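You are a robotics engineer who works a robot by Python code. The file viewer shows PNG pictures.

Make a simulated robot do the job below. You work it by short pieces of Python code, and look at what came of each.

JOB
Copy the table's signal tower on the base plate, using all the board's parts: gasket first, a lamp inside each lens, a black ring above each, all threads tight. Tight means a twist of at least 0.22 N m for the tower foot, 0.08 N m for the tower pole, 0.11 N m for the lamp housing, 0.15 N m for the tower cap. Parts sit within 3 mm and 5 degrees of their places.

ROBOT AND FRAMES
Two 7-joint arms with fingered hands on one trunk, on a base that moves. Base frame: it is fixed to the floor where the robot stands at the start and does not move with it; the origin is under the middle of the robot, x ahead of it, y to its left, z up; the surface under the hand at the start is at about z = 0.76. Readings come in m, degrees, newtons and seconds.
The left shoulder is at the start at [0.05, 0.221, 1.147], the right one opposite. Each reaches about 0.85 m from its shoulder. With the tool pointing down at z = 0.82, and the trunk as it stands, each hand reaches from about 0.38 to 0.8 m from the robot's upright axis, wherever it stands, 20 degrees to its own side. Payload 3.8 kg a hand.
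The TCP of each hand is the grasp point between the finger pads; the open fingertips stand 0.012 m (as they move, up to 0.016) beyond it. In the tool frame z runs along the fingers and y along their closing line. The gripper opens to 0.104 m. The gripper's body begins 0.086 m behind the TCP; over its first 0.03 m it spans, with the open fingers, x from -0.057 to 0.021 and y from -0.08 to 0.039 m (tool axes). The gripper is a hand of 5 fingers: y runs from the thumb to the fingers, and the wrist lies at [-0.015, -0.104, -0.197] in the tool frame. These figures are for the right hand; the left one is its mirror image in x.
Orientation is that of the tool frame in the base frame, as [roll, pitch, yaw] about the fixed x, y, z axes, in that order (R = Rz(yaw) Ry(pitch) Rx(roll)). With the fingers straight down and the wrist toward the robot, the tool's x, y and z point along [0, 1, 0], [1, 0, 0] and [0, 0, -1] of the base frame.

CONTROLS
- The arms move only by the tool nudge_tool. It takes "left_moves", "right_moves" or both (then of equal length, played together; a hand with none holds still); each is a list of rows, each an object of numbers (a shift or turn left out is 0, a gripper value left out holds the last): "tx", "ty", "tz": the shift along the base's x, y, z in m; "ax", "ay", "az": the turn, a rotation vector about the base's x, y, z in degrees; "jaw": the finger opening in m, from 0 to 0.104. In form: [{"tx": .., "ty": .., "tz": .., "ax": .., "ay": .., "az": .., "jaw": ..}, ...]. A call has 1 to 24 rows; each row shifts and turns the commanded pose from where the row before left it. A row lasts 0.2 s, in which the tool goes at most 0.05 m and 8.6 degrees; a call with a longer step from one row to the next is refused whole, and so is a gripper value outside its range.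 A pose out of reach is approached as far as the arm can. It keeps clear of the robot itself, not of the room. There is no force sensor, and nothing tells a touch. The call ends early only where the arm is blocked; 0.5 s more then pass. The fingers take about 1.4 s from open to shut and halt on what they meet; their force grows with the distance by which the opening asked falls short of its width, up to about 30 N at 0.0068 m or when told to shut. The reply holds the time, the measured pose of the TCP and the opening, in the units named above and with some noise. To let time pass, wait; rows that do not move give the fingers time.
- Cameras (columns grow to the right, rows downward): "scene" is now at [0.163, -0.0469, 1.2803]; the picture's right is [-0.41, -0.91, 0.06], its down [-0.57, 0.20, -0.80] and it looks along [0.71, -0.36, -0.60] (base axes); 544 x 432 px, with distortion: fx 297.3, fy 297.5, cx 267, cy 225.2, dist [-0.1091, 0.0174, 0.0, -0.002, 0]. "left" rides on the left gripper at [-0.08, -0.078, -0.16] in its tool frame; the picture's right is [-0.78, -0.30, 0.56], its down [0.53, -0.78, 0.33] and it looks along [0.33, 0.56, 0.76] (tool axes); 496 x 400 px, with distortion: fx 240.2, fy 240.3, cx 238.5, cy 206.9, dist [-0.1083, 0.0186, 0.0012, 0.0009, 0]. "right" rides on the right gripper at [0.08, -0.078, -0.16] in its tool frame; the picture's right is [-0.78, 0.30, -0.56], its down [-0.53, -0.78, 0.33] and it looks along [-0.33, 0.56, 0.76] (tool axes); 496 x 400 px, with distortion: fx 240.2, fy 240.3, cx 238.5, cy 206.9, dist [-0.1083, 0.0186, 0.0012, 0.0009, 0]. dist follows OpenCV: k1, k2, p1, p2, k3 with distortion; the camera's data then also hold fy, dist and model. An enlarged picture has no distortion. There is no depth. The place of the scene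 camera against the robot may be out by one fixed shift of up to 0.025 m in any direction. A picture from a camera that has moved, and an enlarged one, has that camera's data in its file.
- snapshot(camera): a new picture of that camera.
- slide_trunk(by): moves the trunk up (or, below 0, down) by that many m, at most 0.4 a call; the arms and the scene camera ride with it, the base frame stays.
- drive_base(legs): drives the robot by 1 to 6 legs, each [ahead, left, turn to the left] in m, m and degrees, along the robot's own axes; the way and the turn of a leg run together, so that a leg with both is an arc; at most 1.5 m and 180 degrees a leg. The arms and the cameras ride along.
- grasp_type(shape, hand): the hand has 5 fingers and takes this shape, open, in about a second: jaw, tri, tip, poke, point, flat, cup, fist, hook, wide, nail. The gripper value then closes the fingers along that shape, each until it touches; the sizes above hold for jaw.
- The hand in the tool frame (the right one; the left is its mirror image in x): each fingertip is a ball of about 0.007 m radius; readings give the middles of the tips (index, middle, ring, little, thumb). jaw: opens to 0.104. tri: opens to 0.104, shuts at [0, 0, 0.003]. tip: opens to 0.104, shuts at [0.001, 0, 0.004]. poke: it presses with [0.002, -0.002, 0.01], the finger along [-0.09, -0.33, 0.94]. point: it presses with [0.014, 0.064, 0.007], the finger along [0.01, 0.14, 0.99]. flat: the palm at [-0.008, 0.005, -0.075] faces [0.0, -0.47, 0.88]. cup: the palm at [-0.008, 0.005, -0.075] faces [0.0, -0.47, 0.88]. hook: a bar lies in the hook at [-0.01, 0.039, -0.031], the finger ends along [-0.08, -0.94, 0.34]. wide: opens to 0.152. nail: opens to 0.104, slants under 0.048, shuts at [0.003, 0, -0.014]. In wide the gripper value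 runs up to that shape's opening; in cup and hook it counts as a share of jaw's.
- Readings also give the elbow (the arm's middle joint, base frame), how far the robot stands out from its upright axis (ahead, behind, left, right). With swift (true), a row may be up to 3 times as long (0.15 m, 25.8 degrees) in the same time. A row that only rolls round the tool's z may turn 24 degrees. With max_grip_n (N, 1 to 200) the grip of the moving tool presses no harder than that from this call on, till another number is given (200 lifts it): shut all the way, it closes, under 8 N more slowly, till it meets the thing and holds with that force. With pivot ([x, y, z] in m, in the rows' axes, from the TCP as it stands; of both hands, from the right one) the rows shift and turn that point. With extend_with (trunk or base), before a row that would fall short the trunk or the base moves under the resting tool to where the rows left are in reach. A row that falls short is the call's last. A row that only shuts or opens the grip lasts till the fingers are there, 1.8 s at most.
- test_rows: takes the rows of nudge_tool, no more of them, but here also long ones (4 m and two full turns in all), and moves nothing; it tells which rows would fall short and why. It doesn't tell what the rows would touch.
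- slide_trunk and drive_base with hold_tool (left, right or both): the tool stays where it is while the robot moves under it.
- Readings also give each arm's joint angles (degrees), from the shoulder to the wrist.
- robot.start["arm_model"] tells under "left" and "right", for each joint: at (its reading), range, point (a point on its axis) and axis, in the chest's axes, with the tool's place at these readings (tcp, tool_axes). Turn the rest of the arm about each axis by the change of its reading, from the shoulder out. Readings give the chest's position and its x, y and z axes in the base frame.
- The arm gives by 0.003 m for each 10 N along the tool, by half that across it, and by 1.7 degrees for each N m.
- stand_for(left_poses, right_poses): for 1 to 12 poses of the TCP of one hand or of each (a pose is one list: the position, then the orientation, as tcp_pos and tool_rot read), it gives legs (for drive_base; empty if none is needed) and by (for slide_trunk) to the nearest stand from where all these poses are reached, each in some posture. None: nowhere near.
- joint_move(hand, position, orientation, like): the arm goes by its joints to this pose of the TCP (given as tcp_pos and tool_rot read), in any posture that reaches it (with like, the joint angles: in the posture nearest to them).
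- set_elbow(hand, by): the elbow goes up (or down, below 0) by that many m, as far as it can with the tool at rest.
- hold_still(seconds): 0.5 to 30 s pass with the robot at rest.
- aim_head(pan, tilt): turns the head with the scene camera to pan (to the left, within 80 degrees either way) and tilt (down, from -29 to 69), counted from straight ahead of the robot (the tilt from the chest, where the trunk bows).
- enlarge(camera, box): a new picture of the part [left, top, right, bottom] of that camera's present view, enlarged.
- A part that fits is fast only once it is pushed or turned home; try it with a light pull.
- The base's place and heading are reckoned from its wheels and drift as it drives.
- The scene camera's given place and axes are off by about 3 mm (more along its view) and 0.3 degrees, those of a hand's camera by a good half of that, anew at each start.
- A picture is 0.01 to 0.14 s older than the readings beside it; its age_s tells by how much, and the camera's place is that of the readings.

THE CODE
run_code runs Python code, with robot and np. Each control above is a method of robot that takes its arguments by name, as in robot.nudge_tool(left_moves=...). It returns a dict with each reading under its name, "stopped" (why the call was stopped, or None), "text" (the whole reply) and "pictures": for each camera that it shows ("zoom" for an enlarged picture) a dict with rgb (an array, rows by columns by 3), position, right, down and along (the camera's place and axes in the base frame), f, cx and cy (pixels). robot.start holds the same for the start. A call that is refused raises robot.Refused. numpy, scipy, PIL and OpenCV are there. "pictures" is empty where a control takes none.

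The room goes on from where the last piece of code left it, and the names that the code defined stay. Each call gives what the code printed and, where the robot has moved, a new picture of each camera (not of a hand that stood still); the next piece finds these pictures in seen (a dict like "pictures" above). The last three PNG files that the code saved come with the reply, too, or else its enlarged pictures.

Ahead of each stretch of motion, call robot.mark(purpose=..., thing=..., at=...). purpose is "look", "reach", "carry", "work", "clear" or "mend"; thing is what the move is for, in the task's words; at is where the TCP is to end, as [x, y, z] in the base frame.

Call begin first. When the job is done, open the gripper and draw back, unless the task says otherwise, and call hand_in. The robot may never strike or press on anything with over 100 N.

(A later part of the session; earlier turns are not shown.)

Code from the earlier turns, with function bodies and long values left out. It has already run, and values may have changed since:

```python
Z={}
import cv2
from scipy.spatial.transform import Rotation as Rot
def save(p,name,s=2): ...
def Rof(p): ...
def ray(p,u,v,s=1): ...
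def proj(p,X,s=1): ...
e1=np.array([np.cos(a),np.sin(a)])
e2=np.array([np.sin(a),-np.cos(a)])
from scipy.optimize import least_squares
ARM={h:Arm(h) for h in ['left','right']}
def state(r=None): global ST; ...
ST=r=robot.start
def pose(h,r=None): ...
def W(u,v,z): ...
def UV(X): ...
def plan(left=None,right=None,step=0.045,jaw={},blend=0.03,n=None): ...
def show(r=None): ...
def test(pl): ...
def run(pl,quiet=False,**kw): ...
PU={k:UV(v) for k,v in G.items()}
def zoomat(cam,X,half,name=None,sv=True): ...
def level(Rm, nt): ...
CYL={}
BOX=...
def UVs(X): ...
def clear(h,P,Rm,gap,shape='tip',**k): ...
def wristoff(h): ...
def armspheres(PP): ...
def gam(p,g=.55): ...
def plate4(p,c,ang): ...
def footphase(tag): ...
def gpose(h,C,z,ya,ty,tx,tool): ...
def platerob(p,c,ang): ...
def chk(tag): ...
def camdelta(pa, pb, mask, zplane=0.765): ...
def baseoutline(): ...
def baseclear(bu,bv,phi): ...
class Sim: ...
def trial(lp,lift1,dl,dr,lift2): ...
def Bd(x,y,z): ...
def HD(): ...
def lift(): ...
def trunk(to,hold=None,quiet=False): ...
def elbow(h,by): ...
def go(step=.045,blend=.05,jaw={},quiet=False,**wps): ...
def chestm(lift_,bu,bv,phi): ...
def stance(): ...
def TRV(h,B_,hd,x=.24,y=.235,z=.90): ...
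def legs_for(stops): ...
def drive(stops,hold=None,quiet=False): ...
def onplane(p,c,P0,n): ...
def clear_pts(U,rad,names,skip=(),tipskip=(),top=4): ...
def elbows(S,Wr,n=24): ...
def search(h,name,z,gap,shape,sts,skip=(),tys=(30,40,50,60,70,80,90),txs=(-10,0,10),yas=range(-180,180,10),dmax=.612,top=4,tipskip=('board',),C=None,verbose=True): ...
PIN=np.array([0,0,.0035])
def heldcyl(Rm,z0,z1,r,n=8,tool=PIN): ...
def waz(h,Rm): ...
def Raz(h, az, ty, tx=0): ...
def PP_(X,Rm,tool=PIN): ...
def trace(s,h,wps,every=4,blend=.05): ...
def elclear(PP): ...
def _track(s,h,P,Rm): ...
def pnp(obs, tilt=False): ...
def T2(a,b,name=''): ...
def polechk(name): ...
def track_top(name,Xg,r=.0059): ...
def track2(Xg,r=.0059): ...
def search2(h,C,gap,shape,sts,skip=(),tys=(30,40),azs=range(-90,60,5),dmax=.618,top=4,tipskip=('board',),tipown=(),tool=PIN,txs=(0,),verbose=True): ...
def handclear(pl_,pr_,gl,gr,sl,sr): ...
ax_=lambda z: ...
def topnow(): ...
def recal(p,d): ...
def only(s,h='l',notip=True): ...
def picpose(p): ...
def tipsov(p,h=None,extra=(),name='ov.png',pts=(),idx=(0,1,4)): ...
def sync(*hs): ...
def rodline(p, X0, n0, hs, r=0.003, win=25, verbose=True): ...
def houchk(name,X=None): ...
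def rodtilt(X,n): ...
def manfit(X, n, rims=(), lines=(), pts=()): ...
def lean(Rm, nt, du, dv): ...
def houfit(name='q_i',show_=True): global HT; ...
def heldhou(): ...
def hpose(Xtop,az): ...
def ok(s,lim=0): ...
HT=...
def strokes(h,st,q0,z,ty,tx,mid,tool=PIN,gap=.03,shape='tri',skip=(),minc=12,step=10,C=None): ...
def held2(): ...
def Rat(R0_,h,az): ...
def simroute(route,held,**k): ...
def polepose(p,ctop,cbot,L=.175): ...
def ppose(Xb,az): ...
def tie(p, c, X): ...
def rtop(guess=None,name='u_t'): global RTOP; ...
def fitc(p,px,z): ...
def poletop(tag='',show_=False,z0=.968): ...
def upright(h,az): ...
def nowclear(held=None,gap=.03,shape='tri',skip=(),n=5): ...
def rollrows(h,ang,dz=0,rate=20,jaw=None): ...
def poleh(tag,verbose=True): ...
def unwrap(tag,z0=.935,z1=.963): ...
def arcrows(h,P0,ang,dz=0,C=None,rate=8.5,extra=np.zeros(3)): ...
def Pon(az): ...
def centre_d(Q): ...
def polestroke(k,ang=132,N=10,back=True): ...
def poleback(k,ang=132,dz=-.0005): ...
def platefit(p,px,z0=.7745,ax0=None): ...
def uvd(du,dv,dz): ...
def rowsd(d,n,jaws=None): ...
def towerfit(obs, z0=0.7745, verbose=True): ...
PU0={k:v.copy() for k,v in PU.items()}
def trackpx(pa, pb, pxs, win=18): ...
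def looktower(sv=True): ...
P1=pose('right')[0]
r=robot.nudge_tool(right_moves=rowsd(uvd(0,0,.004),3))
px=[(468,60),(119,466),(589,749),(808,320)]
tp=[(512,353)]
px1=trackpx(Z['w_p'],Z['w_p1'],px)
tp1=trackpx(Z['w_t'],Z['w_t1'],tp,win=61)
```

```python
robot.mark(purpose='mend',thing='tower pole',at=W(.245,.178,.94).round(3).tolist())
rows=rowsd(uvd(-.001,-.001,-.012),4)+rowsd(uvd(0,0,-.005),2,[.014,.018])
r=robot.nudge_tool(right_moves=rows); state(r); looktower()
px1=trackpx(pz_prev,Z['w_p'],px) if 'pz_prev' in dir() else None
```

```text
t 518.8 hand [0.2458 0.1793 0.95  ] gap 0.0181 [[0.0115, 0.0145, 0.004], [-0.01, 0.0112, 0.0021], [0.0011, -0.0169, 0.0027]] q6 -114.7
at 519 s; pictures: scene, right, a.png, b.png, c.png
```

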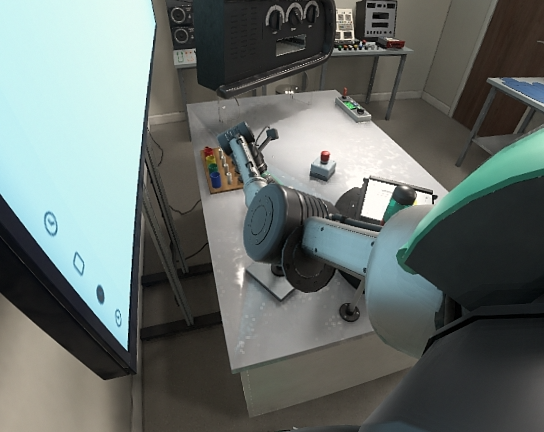

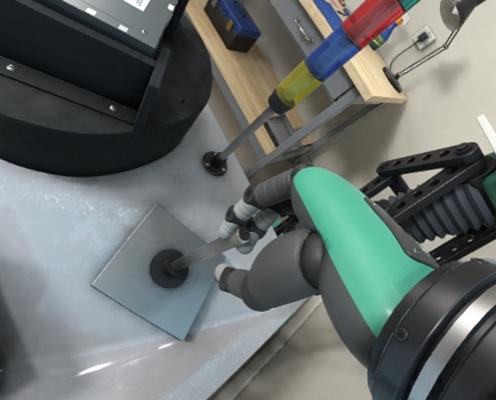

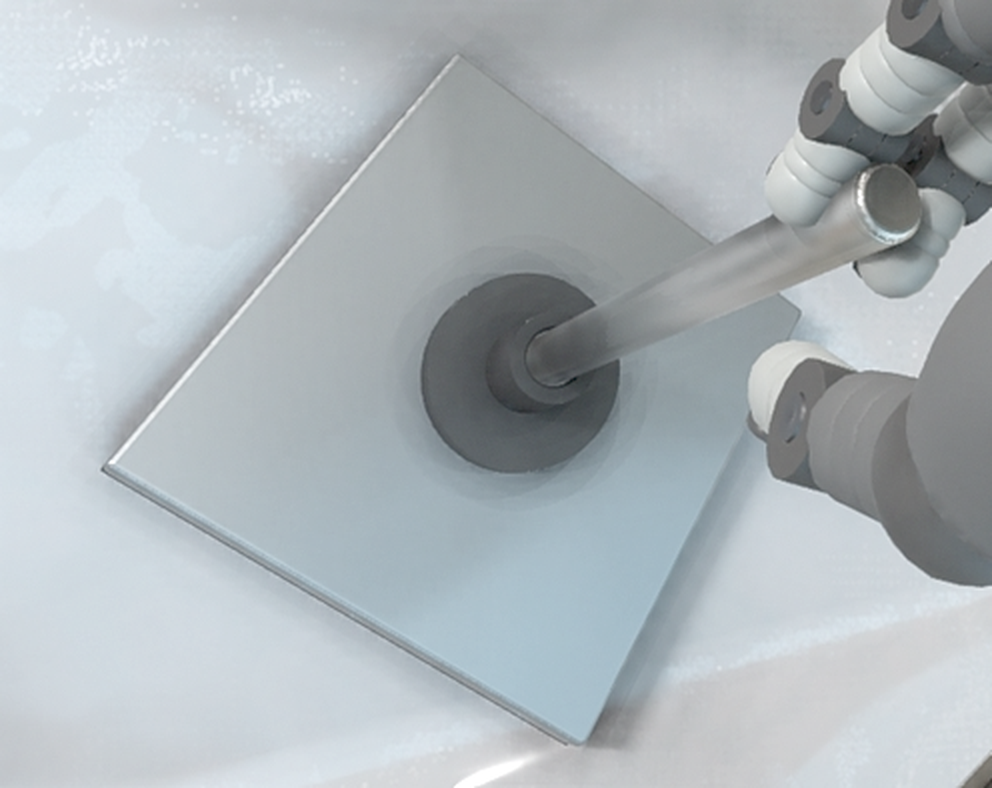

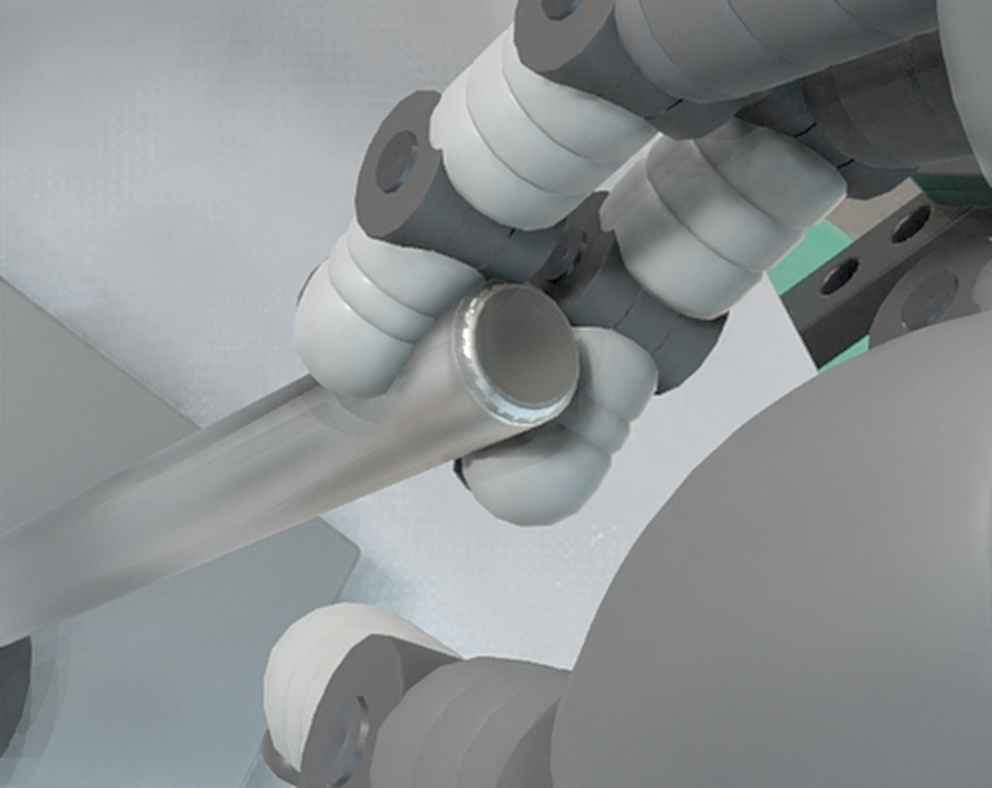

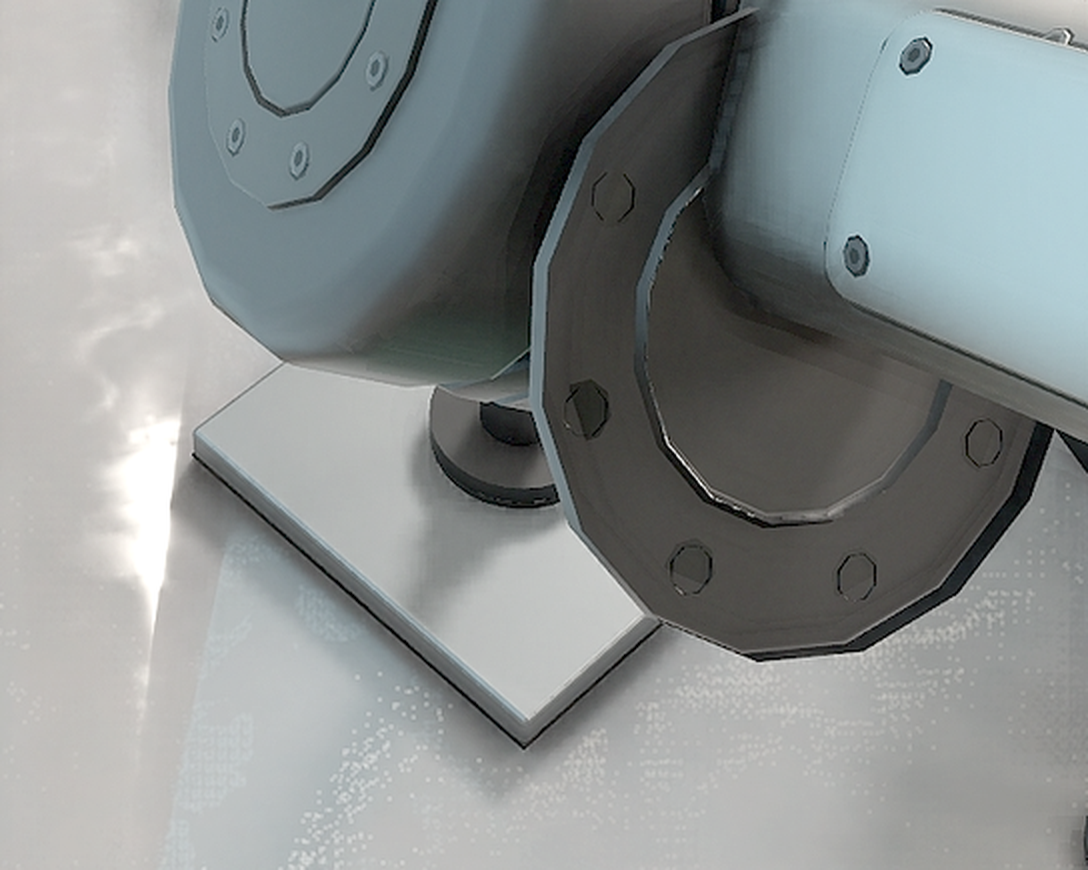

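```python
px=[(459,54),(110,462),(585,742),(801,314)]
cP,nP,RP=towerfit([('w_p',k,c) for k,c in zip(('pc3','pc2','pc1','pc4'),px)]+[('w_t',.965,(524,345))])
P,Rm=pose('right'); PV=np.array([.0008,.0128,.003]); Xp=P+Rm@PV; print(UV(Xp),waz('right',Rm), ST['left_fingertips'])
def pt_pose(pitch,tw):
    R1=Rot.from_euler('z',-tw,degrees=True).as_matrix()@Rm@Rot.from_euler('x',pitch,degrees=True).as_matrix(); return (Xp-R1@PV,R1)
for pitch in (0,10,20,-10):
    R1=pt_pose(pitch,0)[1]; print('pitch',pitch,'wrist off',(R1@wristoff('right')).round(3))
for pitch,tw in [(10,30),(15,45),(20,60),(25,90)]:
    wp=[pt_pose(pitch*min(1,f*2),tw*f) for f in (.25,.5,.75,1)]
    s=Sim(held=heldhou(),gap=.02,shape='tri').arms('tw',right=wp,blend=0); print(pitch,tw); only(s,'r').rep(4); print(test(plan(right=wp,step=.04,blend=0))[:150])
```

```text
lean uv [0.35 0.45] yaw 6.66 centre [0.2353 0.1861 0.774 ] res mm 0.52 corner z [0.7746 0.7733 0.7735 0.7748] top [0.2365 0.1876 0.9645] in tool [  1.2  12.6 -14.4]
[0.2361 0.1877 0.9471] -46.21944369104843 [[-0.0089, 0.0215, 0.0037], [0.0085, 0.0209, 0.0047], [0.0254, -0.0045, -0.0656], [0.0371, -0.0054, -0.0713], [-0.0009, -0.0229, 0.0031]]
pitch 0 wrist off [0.105 0.021 0.196]
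pitch 10 wrist off [0.069 0.02  0.212]
pitch 20 wrist off [0.032 0.018 0.221]
pitch -10 wrist off [0.138 0.022 0.175]
10 30
  err 0.0002 [(58.4, 'cab', '', 'base', 'tw'), (64.6, 'screen', '', 'head', 'tw'), (101.9, 'self', 'r', '', 'tw'), (114.0, 'screen', 'r', 'elbow', 'tw')]
   left [-53.  18. -10. 134. -40. -40. 117.] el uv [-0.64 -0.2   1.16] body [-0.2  0.3]
   right [  53.   -1.   51.   49.  -48. -115.  160.] el uv [-0.01  0.11  1.19] body [ 0.25 -0.24]
every row is in reach
right fingertips at the last pose, as now bent (base frame): [[0.598, -0.122, 0.934], [0.609, -0.106, 0.937], [0.626, -0.096, 0.
15 45
  err 0.0002 [(58.4, 'cab', '', 'base', 'tw'), (64.6, 'screen', '', 'head', 'tw'), (92.6, 'self', 'r', '', 'tw'), (105.3, 'screen', 'r', 'elbow', 'tw')]
   left [-53.  18. -10. 134. -40. -40. 117.] el uv [-0.64 -0.2   1.16] body [-0.2  0.3]
   right [  52.   -5.   55.   58.  -47. -113.  170.] el uv [-0.02  0.1   1.19] body [ 0.25 -0.22]
every row is in reach
right fingertips at the last pose, as now bent (base frame): [[0.596, -0.121, 0.934], [0.611, -0.108, 0.937], [0.626, -0.099, 0.
20 60
  err 0.0002 [(56.8, 'screen', 'r', 'elbow', 'tw'), (58.4, 'cab', '', 'base', 'tw'), (64.6, 'screen', '', 'head', 'tw'), (82.8, 'self', 'r', '', 'tw')]
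   left [-53.  18. -10. 134. -40. -40. 117.] el uv [-0.64 -0.2   1.16] body [-0.2  0.3]
   right [ 74. -13.  97.  66. -83. -91. 172.] el uv [-0.    0.05  1.27] body [ 0.29 -0.18]
every row is in reach
right fingertips at the last pose, as now bent (base frame): [[0.595, -0.118, 0.934], [0.613, -0.109, 0.937], [0.626, -0.1, 0.99
25 90
  err 0.1421 [(33.6, 'screen', 'r', 'elbow', 'tw'), (58.4, 'cab', '', 'base', 'tw'), (64.6, 'screen', '', 'head', 'tw'), (76.4, 'self', 'r', '', 'tw')]
   left [-53.  18. -10. 134. -40. -40. 117.] el uv [-0.64 -0.2   1.16] body [-0.2  0.3]
   right [109. -12. 142.  87. -98. -59. 172.] el uv [-0.    0.04  1.43] body [ 0.29 -0.18]
right hand would fall short: row 12, 13, 14, 15 (row 12: joint 7 at its end (1 is at the shoulder); short by 0.001 m and 4.0 degrees; another posture
at 519 s; pictures: scene
```

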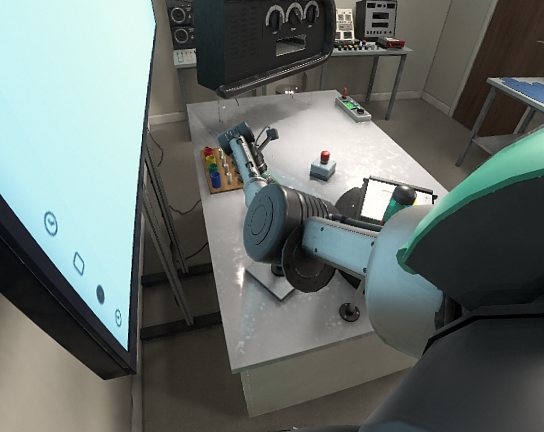

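```python
wp=[(lambda t,f:(t[0]+[0,0,.006*min(1,2*f)],t[1]))(pt_pose(15*min(1,f*1.5),45*f),f) for f in (.25,.5,.75,1)]
pl=plan(right=wp,step=.032,blend=0); rows=pl['right_moves']; n=len(rows); print(n)
rows[int(n*.45)]['jaw']=.022; rows[int(n*.65)]['jaw']=.026; rows[int(n*.85)]['jaw']=.030
print(test(pl)[:60])
r=run(pl,quiet=True); looktower(); show()
```

```text
11
every row is in reach
right fingertips at the last pose, as 
t 521.5 hand [0.2472 0.1989 0.948 ] gap 0.0347 [[0.0012, 0.0128, -0.0005], [-0.0011, 0.0355, 0.0072], [-0.0003, -0.0224, 0.0024]] q6 -115.0
left uvz [-0.1662 -0.2985  0.9325] rot [-176.0, 43.1, 139.3] gap 0.0298 q [-53.0, 17.5, -10.0, 133.9, -40.6, -40.1, 117.3] elbow [-0.639  -0.202   1.1636]
right uvz [0.2472 0.1989 0.948 ] rot [-165.26823969886908, -0.16019426191715785, -132.9940101965774] gap 0.0347 q [47.8, -1.3, 48.5, 58.1, -37.4, -115.0, 172.3] elbow [-0.0215  0.1198  1.1713]
t 521.5 base uv [-0.3352  0.0012] hd -11.5 chest [0.2158, 0.3759, 1.3563] pitch 0.1 trunk [-0.425, 0.031] out [0.567, 0.364, 0.364, 0.488] stopped None
at 521 s; pictures: scene, right, left, a.png, b.png, c.png
```

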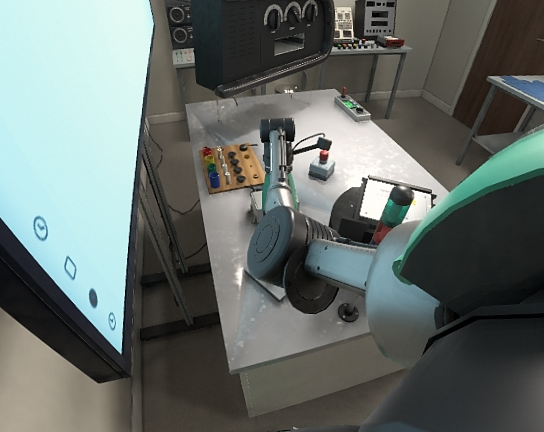

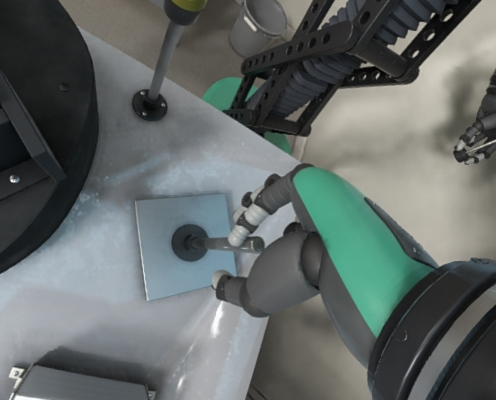

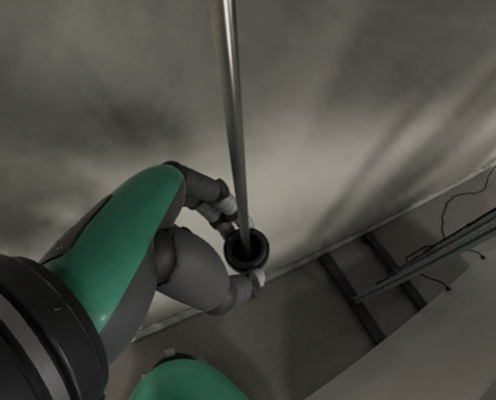

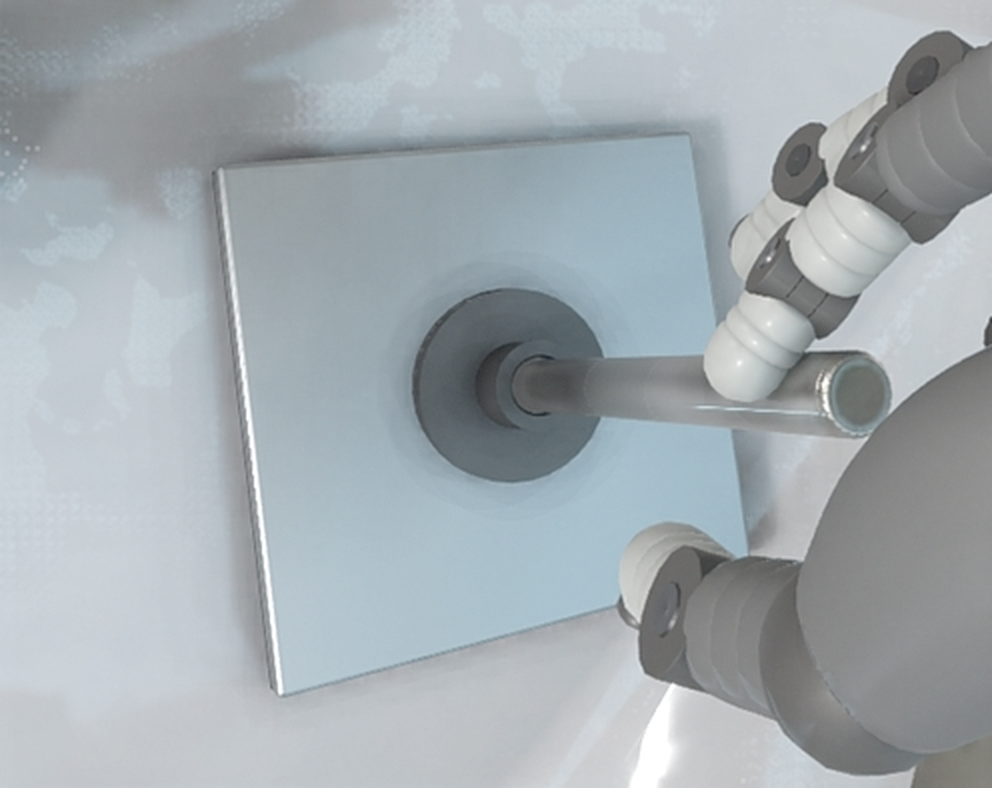

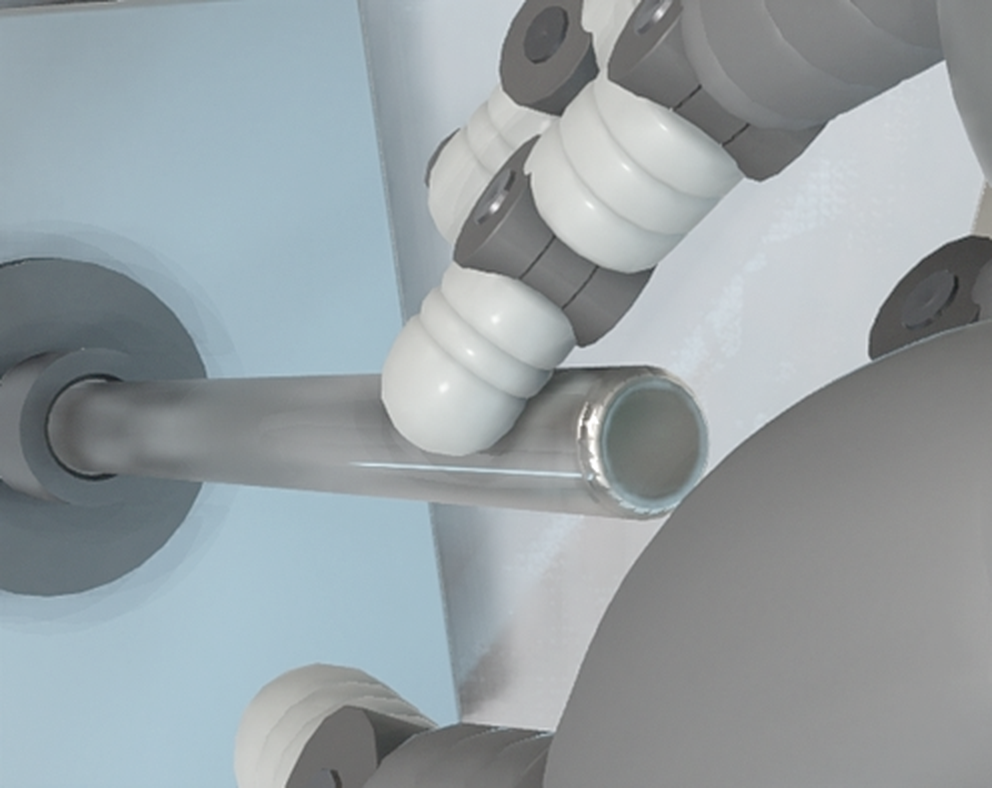

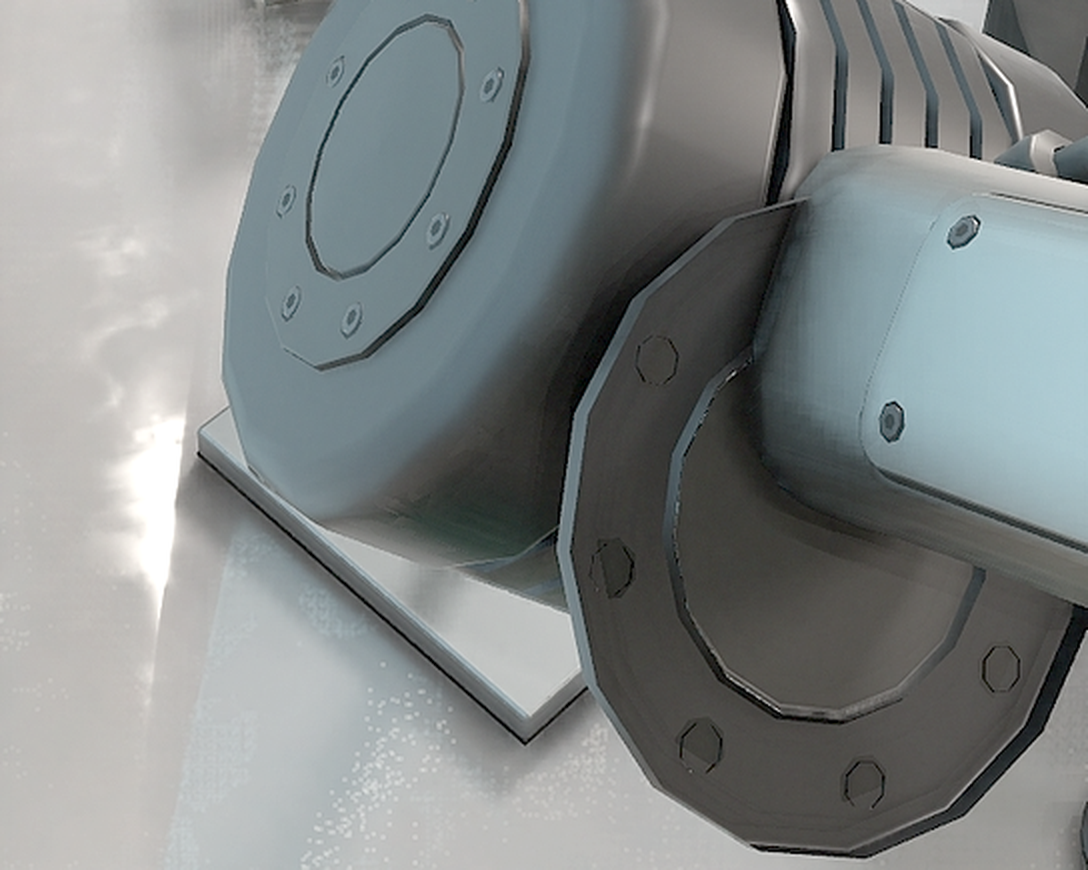

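```python
px=[(222,170),(283,693),(689,134)]
cP,nP,RP=towerfit([('w_p',k,c) for k,c in zip(('pc3','pc2','pc4'),px)]+[('w_t',.965,(654,442))])
P,Rm=pose('right'); T=P+np.array(ST['right_fingertips'])@Rm.T
print('tip to axis mm',(np.linalg.norm(np.cross(T-cP,nP),axis=1)*1e3).round(1),'tip z',T[:,2].round(3), [UV(t) for t in T[[0,1,4]]])
```

```text
lean uv [ 0.1  -0.11] yaw 6.88 centre [0.2354 0.186  0.774 ] res mm 0.31 corner z [0.7738 0.7739 0.7743 0.7742] top [0.2358 0.1856 0.9645] in tool [-11.5   8.5 -19.4]
tip to axis mm [12.7 21.9 15.7 24.8 37.2] tip z [0.945 0.932 1.003 1.01  0.951] [array([0.2346, 0.1983, 0.9452]), array([0.2151, 0.1933, 0.932 ]), array([0.2693, 0.2017, 0.9513])]
at 521 s; pictures: none, as the robot has not moved
```

```python
AXP=np.r_[cP[:2],.808]; AX=AXP.copy()
CYL['newfoot']=(.2354,.186,.012,.776,.809); CYL['newfl']=(.2354,.186,*CYL['newfl'][2:]); CYL['pole']=(.2354,.186,.007,.8,.966); BOX['plate']=((.14,.33),(.09,.283),(.76,.775))
for k in ('pc1','pc2','pc3','pc4'):
    c0=np.mean([W(*PU0[j][:2],.7745) for j in ('pc1','pc2','pc3','pc4')],0); PU[k]=np.r_[UV(cP+RP.apply(W(*PU0[k][:2],.7745)-c0))[:2],PU0[k][2]]
PU['boss']=np.array([.2354,.186,.808])
P,Rm=pose('right')
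wp=[(P+uvd(.001,.004,.012),Rm),(P+uvd(.0,.004,.055),Rm),(W(.215,.17,1.02),upright('right',-50)),(W(.18,.13,1.03),upright('right',-110))]
s=Sim(held=heldhou(),gap=.06,shape='tri').arms('up',right=wp,blend=.02); only(s,'r').rep(6)
pl=plan(right=wp[:2],step=.02,blend=.01); print(len(pl['right_moves']))
robot.mark(purpose='clear',thing='tower pole',at=wp[1][0].round(3).tolist())
pl['right_moves'][-2]['jaw']=.07
run(pl); print(ST['right_fingertips'])
```

```text
err 0.0002 [(-20.8, 'self', 'r', '', 'up'), (30.7, 'screen', 'r', 'elbow', 'up'), (56.2, 'cab', '', 'base', 'up'), (62.7, 'screen', '', 'head', 'up'), (128.0, 'model', 'r', 'fore', 'up'), (275.4, 'wall', '', 'head', 'up')]
   left [-53.  18. -10. 134. -41. -40. 117.] el uv [-0.64 -0.2   1.16] body [-0.2  0.3]
   right [  22.  -23.   17.  102.  -68. -104.   66.] el uv [-0.16  0.05  1.11] body [ 0.14 -0.11]
4
left uvz [-0.1654 -0.3001  0.9329] rot [-175.8, 43.2, 139.6] gap 0.0298 q [-53.1, 17.5, -10.0, 134.0, -40.5, -40.2, 117.3] elbow [-0.639  -0.202   1.1636]
right uvz [0.2468 0.195  1.0044] rot [-165.2, 0.0, -132.6] gap 0.0695 q [59.0, -8.9, 63.5, 65.7, -60.3, -115.3, 161.7] elbow [-0.0093  0.0755  1.2146]
t 522.8 base uv [-0.3349  0.0007] hd -11.4 chest [0.2179, 0.3771, 1.3554] pitch 0.2 trunk [-0.425, 0.031] out [0.566, 0.364, 0.366, 0.488] stopped None
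[[0.0088, 0.0421, 0.0042], [-0.0077, 0.0427, 0.0042], [-0.0254, -0.0083, -0.0546], [-0.0357, -0.008, -0.0618], [-0.0004, -0.0435, 0.0031]]
at 523 s; pictures: scene, right
```

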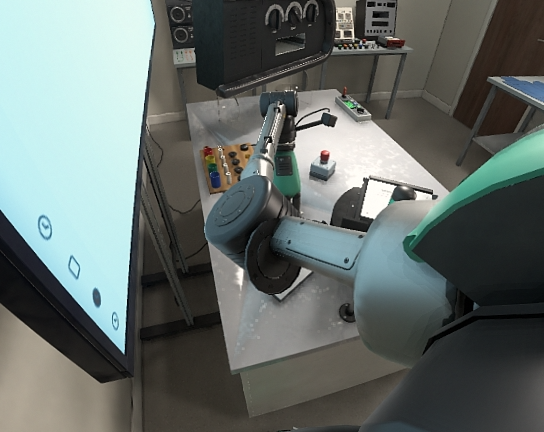

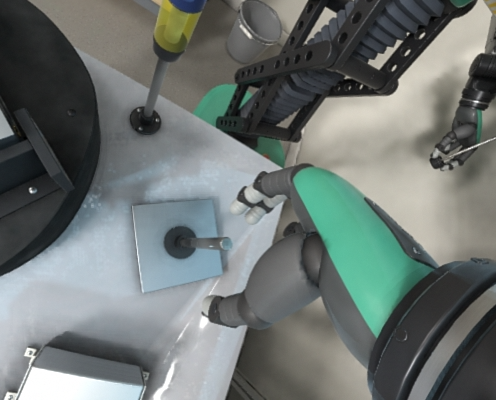

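```python
sync('right'); Xb,Q=poletop('f',True,z0=.965); poleh('f'); sync('left'); houfit(show_=False)
```

```text
t 522.8 foot axis [0.2354 0.185  0.808 ] top [0.2356 0.185  0.9645] dia 11.3 miss [0.2, 0.2] hand [0.2463 0.1965 1.0028] az -9 pole in tool [-9.9 21.6 33.9]
f flange 53.90 dz -0.76 top above boss 155.33 by flange axis 154.32 [0.0, 0.0] dia at Q 12.08
t 522.8 score 33 top [-6.4 -2.4 -7.3] rel tilt 30.6 -4.0 lean [-12.5  -0.7] tip heights [ -9.9 -19.2 -10.3] rod px [-1.7 -0.5 -0.   0.2  0.3  0.3]
at 523 s; pictures: a.png, b.png
```

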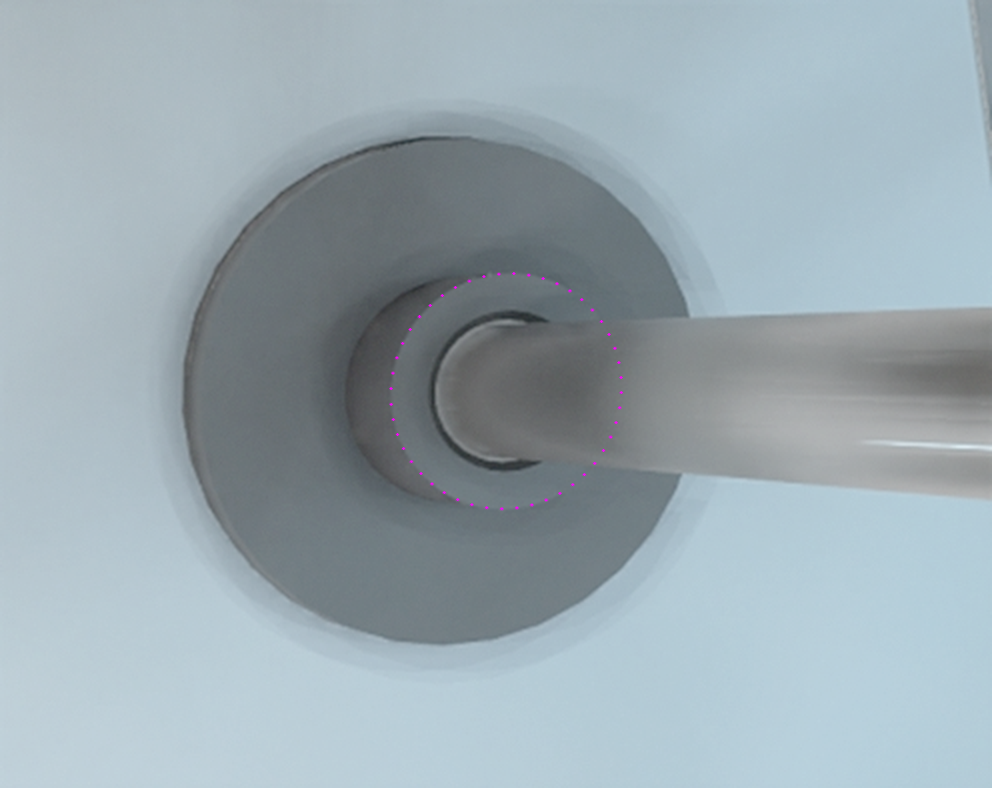

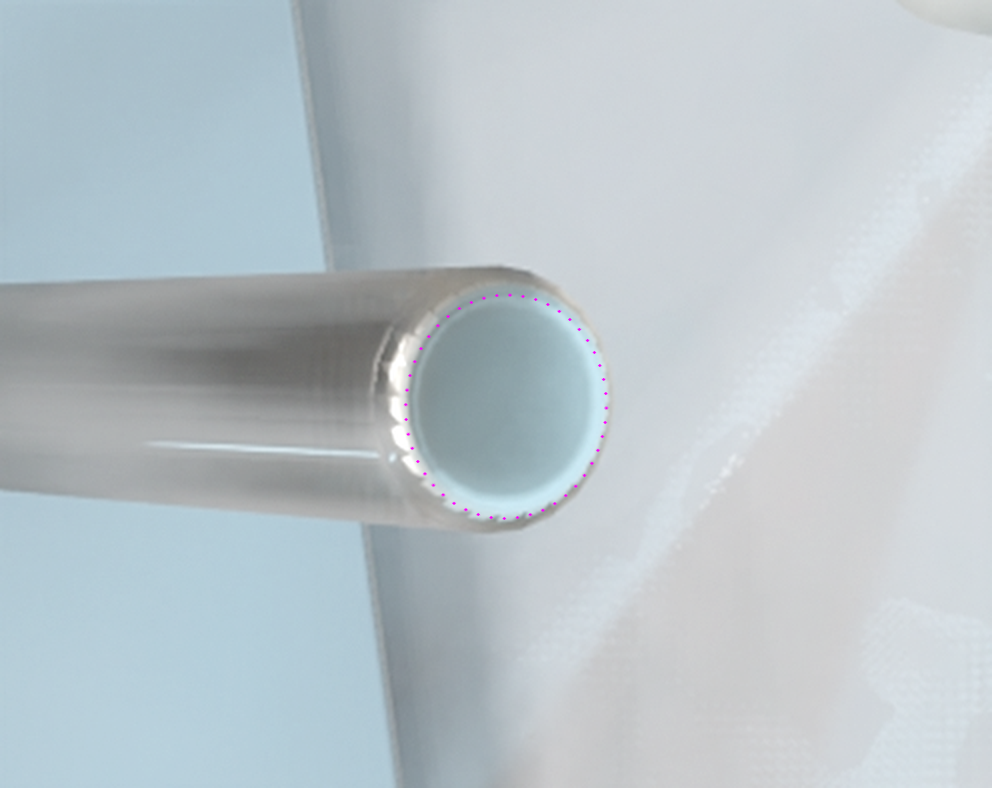

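```python
AXU=np.array([.2354,.186]); CYL['rod']=(*AXU,.003,.97,1.195)
def natq(h,st,P,Rm):
    # IK solutions from several seeds, natural ones first
    Pc,Rc=chestm(*st); sg=1 if h=='right' else -1; out=[]
    for seed in ([0,25,7,100,7,-70,30],[24,-23,47,104,-22,-67,-19],[10,40,10,90,0,-40,0],[-20,20,0,110,0,-30,-60],[30,10,20,60,-30,-80,90]):
        q0=np.array(seed,float) if h=='right' else np.array(seed,float)*MIR
        q,e=ARM[h].ik(Rc.T@(P-Pc),Rc.T@Rm,q0,margin=1,it=150)
        if e<5e-4: out.append(q)
    return out
print(ARM['left'].rng.tolist(),ARM['right'].rng.tolist(),ARM['left'].q0,ARM['right'].q0)
```

```text
[[-66.0, 170.0], [-23.0, 147.0], [-147.0, 147.0], [2.0, 144.0], [-164.0, 164.0], [-115.0, 115.0], [-172.0, 172.0]] [[-66.0, 170.0], [-23.0, 147.0], [-147.0, 147.0], [2.0, 144.0], [-164.0, 164.0], [-115.0, 115.0], [-172.0, 172.0]] [  80.18   20.85  -54.48  116.26   44.74 -115.17   68.06] [ 32.78 102.7   -6.99 115.41  93.31 -67.15  25.35]
at 523 s; pictures: none, as the robot has not moved
```

```python
MIR=np.ones(7)
def evalpose(h,st,P,Rm,q,gap=.04,shape='tri',skip=(),handskip=('rod','pole','stack')):
    Pc,Rc=chestm(*st); s=Sim.__new__(Sim); s.st=list(st); s.q={h:q}; s.err=0; s.track(h,P,Rm); q=s.q[h]
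    PP=Pc+ARM[h].fk(q,True)[2]@Rc.T; Xa,rad,names=armspheres(PP)
    c=min(clear_pts(UVs(Xa),rad,names,skip=skip,top=1)[0],clear(h,P,Rm,gap,shape,skip=tuple(skip)+tuple(handskip),top=1)[0]); return q,s.err,c,UV(PP[3])
def bodyclear(st):
    Pc,Rc=chestm(*st); X=Pc+np.array([[.0305,0,.21],[0,0,-.08],[0,0,-.2],[.08,.222,0],[.08,-.222,0]])@Rc.T
    return min(clear_pts(UVs(X),np.array([.145,.15,.14,.095,.095]),['head','chest','waist','shl','shr'],top=1)[0],baseclear(*st[1:]))
def srange(h,st,z,ty,mid,minc=15,step=10,tx=0,tool=PIN,gap=.04,C=None):
    C=np.r_[W(*AXU,0)[:2],z] if C is None else C; f=lambda az:PP_(C,Raz(h,az,ty,tx),tool); best=None
    for q0 in natq(h,st,*f(mid)):
        qm,e,c,el=evalpose(h,st,*f(mid),q0,gap)
        if e>1e-3 or c[0]<minc: continue
        res=[]
        for sg in (-1,1):
            q=qm; last=mid; why=''
            for k in range(1,30):
                az=mid+sg*k*step; q2,e,c,_=evalpose(h,st,*f(az),q,gap)
                if e>1e-3: why='ik';break
                if c[0]<minc: why=c[1]+'/'+c[2];break
                if abs(q2-q).max()>35: why='jump';break
                last=az; q=q2
            res.append((last,why))
        r=(res[1][0]-res[0][0],res,qm.round(0).tolist(),el.round(2).tolist())
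        if best is None or r[0]>best[0]: best=r
    return best
import time; t0=time.time()
print('R pocket',srange('right',(.2,-.336,0,-23.7),.962,30,-150)); print(time.time()-t0)
for st in [(.2,-.34,.22,0),(.1,-.34,.22,0),(.2,-.33,.25,30),(.1,-.33,.25,30),(.2,-.33,.15,30),(.2,-.33,.3,60),(.2,-.33,.1,45),(.0,-.33,.25,30)]:
    print(st,bodyclear(st),srange('left',st,.962,30,-160))
```

```text
R pocket (120, [(-190, 'model/fore'), (-70, 'ik')], [-0.0, 1.0, 9.0, 107.0, -38.0, -81.0, 100.0], [-0.21, 0.19, 1.06])
1.3500850200653076
(0.2, -0.34, 0.22, 0) (71.3, 'screen', 'shl') (60, [(-190, 'model/wr'), (-130, 'screen/elbow')], [16.0, -8.0, -14.0, 86.0, -11.0, -57.0, 53.0], [-0.22, 0.05, 1.08])
(0.1, -0.34, 0.22, 0) (59.7, 'screen', 'shl') (120, [(-190, 'model/wr'), (-70, 'ik')], [23.0, -4.0, -19.0, 100.0, -7.0, -75.0, 57.0], [-0.19, 0.03, 0.99])
(0.2, -0.33, 0.25, 30) (32.0, 'cab', 'base') (70, [(-190, 'model/wr'), (-120, 'screen/upper')], [-6.0, -8.0, 20.0, 115.0, -6.0, -60.0, 45.0], [-0.23, 0.09, 1.06])
(0.1, -0.33, 0.25, 30) (32.0, 'cab', 'base') (180, [(-190, 'model/wr'), (-10, 'rod/fore')], [-3.0, 9.0, 14.0, 129.0, 0.0, -80.0, 58.0], [-0.17, 0.02, 0.96])
(0.2, -0.33, 0.15, 30) (-27.1, 'screen', 'shl') None
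(0.2, -0.33, 0.3, 60) (-6.4, 'cab', 'base') (50, [(-190, 'model/wr'), (-140, 'screen/elbow')], [-28.0, -14.0, 59.0, 128.0, 20.0, -55.0, 41.0], [-0.24, 0.11, 1.09])
(0.2, -0.33, 0.1, 45) (-41.2, 'screen', 'shl') None
(0.0, -0.33, 0.25, 30) (32.0, 'cab', 'base') (200, [(-190, 'model/wr'), (10, 'rod/fore')], [12.0, 17.0, 17.0, 139.0, 7.0, -102.0, 59.0], [-0.09, 0.03, 0.87])
at 523 s; pictures: none, as the robot has not moved
```

```python
for st in [(.06,-.335,.25,25),(.06,-.335,.23,20),(.08,-.34,.24,15),(.03,-.335,.25,25)]:
    print(st,bodyclear(st),srange('left',st,.962,30,-160))
del CYL['rod']
P,Rm=pose('right'); print(waz('right',Rm),waz('left',pose('left')[1]))
s=Sim(held=heldhou(),gap=.05,shape='tri')
wpR=[(W(.21,.17,1.005),Rat(Rm,'right',-60)),(W(.14,.14,1.0),upright('right',-130)),(W(.03,.12,.99),Raz('right',-175,15)),(s.B(.31,-.17,.98),Raz('right',-200,25))]
s.arms('ret',right=wpR,blend=.05); s.rep(6)
s.trunk('tr',.08); s.rep(5)
s.drive('d1',-.37,.13,-5); s.rep(5); s.drive('d2',-.335,.24,22); s.rep(5); print(UV(s.pose('left')[0]),UV(s.pose('right')[0]))
```

```text
(0.06, -0.335, 0.25, 25) (51.2, 'cab', 'base') (180, [(-190, 'model/wr'), (-10, 'rod/fore')], [8.0, 11.0, 9.0, 129.0, 1.0, -88.0, 57.0], [-0.15, 0.03, 0.93])
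(0.06, -0.335, 0.23, 20) (36.4, 'screen', 'shl') (170, [(-190, 'model/wr'), (-20, 'ik')], [13.0, 7.0, -0.0, 124.0, -4.0, -88.0, 58.0], [-0.15, 0.02, 0.93])
(0.08, -0.34, 0.24, 15) (45.7, 'screen', 'shl') (150, [(-190, 'model/wr'), (-40, 'ik')], [15.0, 5.0, -4.0, 117.0, -4.0, -83.0, 56.0], [-0.17, 0.03, 0.95])
(0.03, -0.335, 0.25, 25) (51.2, 'cab', 'base') (190, [(-190, 'model/wr'), (0, 'rod/fore')], [12.0, 13.0, 9.0, 132.0, 3.0, -95.0, 58.0], [-0.12, 0.03, 0.9])
-8.728082267268622 154.5778340684273
  err 0.0021 [(-103.6, 'self', 'r', '', 'ret'), (-13.8, 'self', 'l', '', 'ret'), (21.5, 'pole', 'r', 'tip', 'ret'), (39.7, 'screen', 'r', 'elbow', 'ret'), (55.6, 'cab', '', 'base', 'ret'), (62.2, 'screen', '', 'head', 'ret')]
   left [-53.  18. -10. 134. -40. -40. 117.] el uv [-0.64 -0.2   1.16] body [-0.2  0.3]
   right [-37.   9. -16. 141. -28. -67.  74.] el uv [-0.36  0.3   1.11] body [-0.14 -0.26]
  err 0.0003 [(-14.3, 'self', 'r', '', 'tr'), (-14.0, 'self', 'l', '', 'tr'), (30.5, 'screen', '', 'head', 'tr'), (40.7, 'screen', 'r', 'cam', 'tr'), (55.6, 'cab', '', 'base', 'tr')]
   left [-54.  16.  -9. 136. -44. -38. 119.] el uv [-0.63 -0.2   1.06] body [-0.19  0.3 ]
   right [-38.   9. -16. 144. -29. -65.  75.] el uv [-0.36  0.3   1.  ] body [-0.14 -0.26]
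  err 0.0000 [(-14.2, 'self', 'r', '', 'd1'), (-14.0, 'self', 'l', '', 'd1'), (45.1, 'screen', '', 'head', 'd1'), (46.7, 'model', 'r', 'index', 'd1'), (71.8, 'cab', '', 'base', 'd1')]
   left [-54.  16.  -9. 136. -44. -38. 119.] el uv [-0.59 -0.15  1.06] body [-0.19  0.3 ]
   right [-38.   9. -16. 144. -29. -65.  75.] el uv [-0.49  0.4   1.  ] body [-0.14 -0.26]
  err 0.0000 [(-14.2, 'self', 'r', '', 'd2'), (-14.0, 'self', 'l', '', 'd2'), (34.0, 'table', 'l', 'tip', 'd2'), (44.1, 'screen', 'l', 'shoulder', 'd2'), (48.5, 'model', 'r', 'index', 'd2')]
   left [-54.  16.  -9. 136. -44. -38. 119.] el uv [-0.4  -0.11  1.06] body [-0.19  0.3 ]
   right [-38.   9. -16. 144. -29. -65.  75.] el uv [-0.57  0.43  1.  ] body [-0.14 -0.26]
[-0.002   0.1541  0.8121] [-0.1111  0.5137  0.8598]
at 523 s; pictures: none, as the robot has not moved
```

```python
PL,RL=pose('left'); P,Rm=pose('right')
s=Sim(held=heldhou(),gap=.05,shape='tri')
wp1=[(W(.235,.18,1.005),Rat(Rm,'right',-50)),(W(.22,.165,1.0),upright('right',-110)),(W(.19,.15,1.0),upright('right',-170))]
wp2=[(W(.07,.12,.99),Raz('right',-185,10)),(s.B(.29,-.20,.98),Raz('right',-205,25))]
s.arms('ret1',right=wp1,blend=.05); s.rep(4)
q,e=ARM['right'].ik(*(lambda Pc,Rc:(Rc.T@(wp1[-1][0]-Pc),Rc.T@wp1[-1][1]))(*chestm(*s.st)),np.array([-1.1,26.1,6.9,104.5,7.5,-73,32.5])); s.q['right']=q
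RLv=level(RL,HT[1]); PLn=s.B(.29,.2,.885)
s.arms('ret2',right=wp2,left=[(PLn,RLv)]); s.rep(6)
s.drive('d1',-.375,.13,-5); s.rep(5); s.drive('d2',-.337,.25,24); s.rep(5); print(UV(s.pose('left')[0]),UV(s.pose('right')[0]),waz('left',s.pose('left')[1]))
Rm=s.pose('left')[1]
top=W(*AXU,.9645)
wl=[hpose(W(.1,.13,.97),-170),hpose(top+uvd(-.04,-.01,.05),-175),hpose(top+[0,0,.04],-180)]
s.arms('app',left=wl); s.rep(6); s.trunk('tr',.05,hold=('left',)); s.rep(6)
```

```text
err 0.0002 [(-83.8, 'self', 'r', '', 'ret1'), (-13.8, 'self', 'l', '', 'ret1'), (20.8, 'pole', 'r', 'tip', 'ret1'), (55.3, 'screen', 'r', 'elbow', 'ret1')]
   left [-53.  18. -10. 134. -40. -40. 117.] el uv [-0.64 -0.2   1.16] body [-0.2  0.3]
   right [  8. -23.  25. 119. -30. -77.   6.] el uv [-0.22  0.08  1.09] body [ 0.07 -0.12]
  err 0.0054 [(-14.2, 'self', 'l', '', 'ret2'), (12.8, 'self', 'r', '', 'ret2'), (37.1, 'pole', 'r', 'tip', 'ret2'), (55.6, 'cab', '', 'base', 'ret2'), (61.7, 'screen', 'l', 'cam', 'ret2'), (62.2, 'screen', '', 'head', 'ret2')]
   left [-41.  17. -15. 127. -34. -55. 106.] el uv [-0.6  -0.21  1.12] body [-0.15  0.3 ]
   right [-45.   8.  -6. 144. -16. -58.  64.] el uv [-0.39  0.31  1.13] body [-0.17 -0.26]
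  err 0.0000 [(-1.4, 'self', 'l', '', 'd1'), (12.8, 'self', 'r', '', 'd1'), (46.4, 'model', 'r', 'index', 'd1'), (53.3, 'screen', 'l', 'held', 'd1'), (72.8, 'cab', '', 'base', 'd1')]
   left [-41.  17. -15. 127. -34. -55. 106.] el uv [-0.55 -0.15  1.12] body [-0.15  0.3 ]
   right [-45.   8.  -6. 144. -16. -58.  64.] el uv [-0.53  0.4   1.13] body [-0.17 -0.26]
  err 0.0000 [(-1.4, 'self', 'l', '', 'd2'), (12.8, 'self', 'r', '', 'd2'), (55.0, 'screen', 'l', 'held', 'd2'), (56.3, 'cab', '', 'base', 'd2'), (73.5, 'model', 'r', 'index', 'd2')]
   left [-41.  17. -15. 127. -34. -55. 106.] el uv [-0.36 -0.09  1.12] body [-0.15  0.3 ]
   right [-45.   8.  -6. 144. -16. -58.  64.] el uv [-0.6   0.42  1.13] body [-0.17 -0.26]
[0.0092 0.1853 0.885 ] [-0.1505  0.5515  0.9756] -164.20447702403595
  err 0.0000 [(10.5, 'self', 'l', '', 'app'), (12.8, 'self', 'r', '', 'app'), (15.5, 'pole', 'l', 'held', 'app'), (40.9, 'screen', 'l', 'upper', 'app'), (56.3, 'cab', '', 'base', 'app'), (65.0, 'model', 'l', 'wr', 'app')]
   left [  3.  17.  -8. 111. -15. -82.  97.] el uv [-0.17 -0.01  1.08] body [0.05 0.3 ]
   right [-45.   8.  -6. 144. -16. -58.  64.] el uv [-0.6   0.42  1.13] body [-0.17 -0.26]
  err 0.0177 [(-71.4, 'self', 'r', '', 'tr'), (15.5, 'pole', 'l', 'held', 'tr'), (49.8, 'screen', 'l', 'upper', 'tr'), (56.3, 'cab', '', 'base', 'tr'), (65.0, 'model', 'l', 'wr', 'tr'), (78.2, 'self', 'l', '', 'tr')]
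   left [  20.   19.   -5.  128.  -10. -108.   86.] el uv [-0.09  0.02  0.94] body [0.13 0.31]
   right [-47. -23.  -1. 144.  -9. -45.  30.] el uv [-0.52  0.28  1.01] body [-0.16 -0.11]
at 523 s; pictures: none, as the robot has not moved
```

```python
robot.mark(purpose='clear',thing='tower pole',at=wp2[-1][0].round(3).tolist())
P,Rm=pose('right')
wp1=[(W(.235,.18,1.01),Rat(Rm,'right',-50)),(W(.22,.165,1.005),upright('right',-110)),(W(.19,.15,1.0),upright('right',-170))]
r=go(right=wp1,jaw={'right':.04},blend=.04,step=.048); nowclear(heldhou(),gap=.04)
```

```text
left uvz [-0.1654 -0.3     0.9326] rot [-175.8, 43.2, 139.6] gap 0.0298 q [-53.0, 17.5, -10.0, 133.8, -40.6, -40.1, 117.3] elbow [-0.639  -0.202   1.1636]
right uvz [0.191  0.1499 0.9979] rot [-180.0, -0.3, 36.6] gap 0.0395 q [-2.4, 16.5, 5.0, 118.9, -7.0, -88.9, 40.6] elbow [-0.1899  0.2656  1.0754]
t 527.8 base uv [-0.335   0.0008] hd -11.4 chest [0.2178, 0.3771, 1.3558] pitch 0.2 trunk [-0.425, 0.031] out [0.472, 0.364, 0.366, 0.414] stopped None
[(26.0, 'pole', 'r', 'tip'), (55.7, 'cab', '', 'base'), (62.3, 'screen', '', 'head'), (62.9, 'wall', 'l', 'middle'), (74.5, 'screen', 'l', 'cam')]
at 528 s; pictures: scene, right
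```

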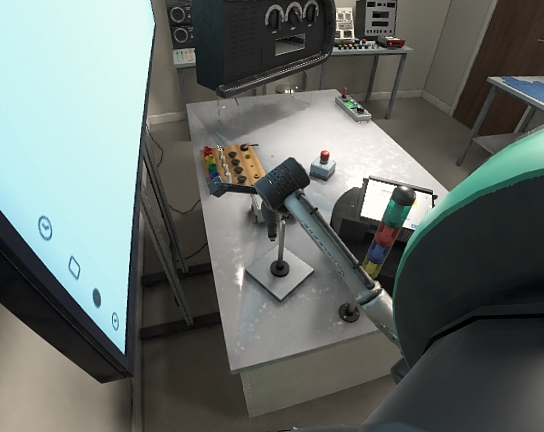

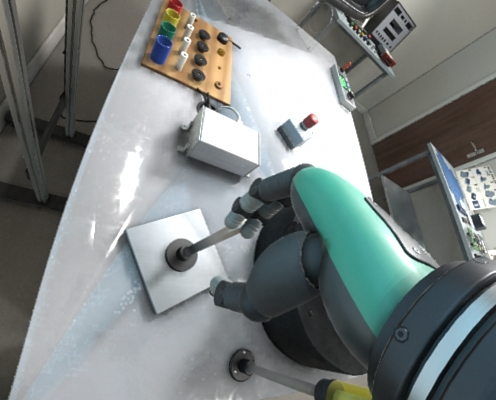

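```python
wp2=[(W(.08,.12,.99),Raz('right',-185,10)),(Bd(.31,-.19,.98),Raz('right',-205,25))]
PL,RL=pose('left'); RLv=level(RL,HT[1]); PLn=Bd(.30,.2,.885)
s=Sim(held=heldhou(),gap=.04,shape='tri').arms('ret2',right=wp2,left=[(PLn,RLv)])
if ok(s,25):
    r=go(right=wp2,left=[(PLn,RLv)],step=.04)
    simroute([(-.378,.13,-5),(-.337,.25,24)],heldhou())
```

```text
err 0.0002 [(-13.7, 'self', 'l', '', 'ret2'), (4.4, 'self', 'r', '', 'ret2'), (36.5, 'pole', 'r', 'tip', 'ret2'), (55.7, 'cab', '', 'base', 'ret2'), (58.6, 'wall', 'l', 'middle', 'ret2')]
   left [-39.  17. -15. 126. -33. -56. 105.] el uv [-0.59 -0.22  1.12] body [-0.15  0.3 ]
   right [-40.   4.  -7. 143. -17. -61.  60.] el uv [-0.38  0.28  1.11] body [-0.16 -0.24]
left uvz [-0.1407 -0.3038  0.8847] rot [-175.5, 30.2, 140.0] gap 0.0299 q [-38.2, 16.1, -15.5, 125.3, -32.8, -56.0, 104.5] elbow [-0.5825 -0.2142  1.1205]
right uvz [0.0257 0.0542 0.978 ] rot [179.9, -24.7, 37.4] gap 0.0395 q [-39.7, 11.8, -7.3, 142.4, -16.0, -62.4, 67.1] elbow [-0.3619  0.3128  1.1173]
t 529.7 base uv [-0.335   0.0008] hd -11.4 chest [0.2172, 0.378, 1.356] pitch 0.2 trunk [-0.425, 0.031] out [0.351, 0.364, 0.357, 0.36] stopped None
(-0.378, 0.13, -5) [(41.9, 'model', 'r', 'index'), (55.1, 'screen', 'l', 'held'), (73.4, 'cab', '', 'base')]
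(-0.337, 0.25, 24) [(56.3, 'cab', '', 'base'), (57.9, 'screen', 'l', 'held'), (63.2, 'model', 'r', 'index')]
at 530 s; pictures: scene, right, left
```

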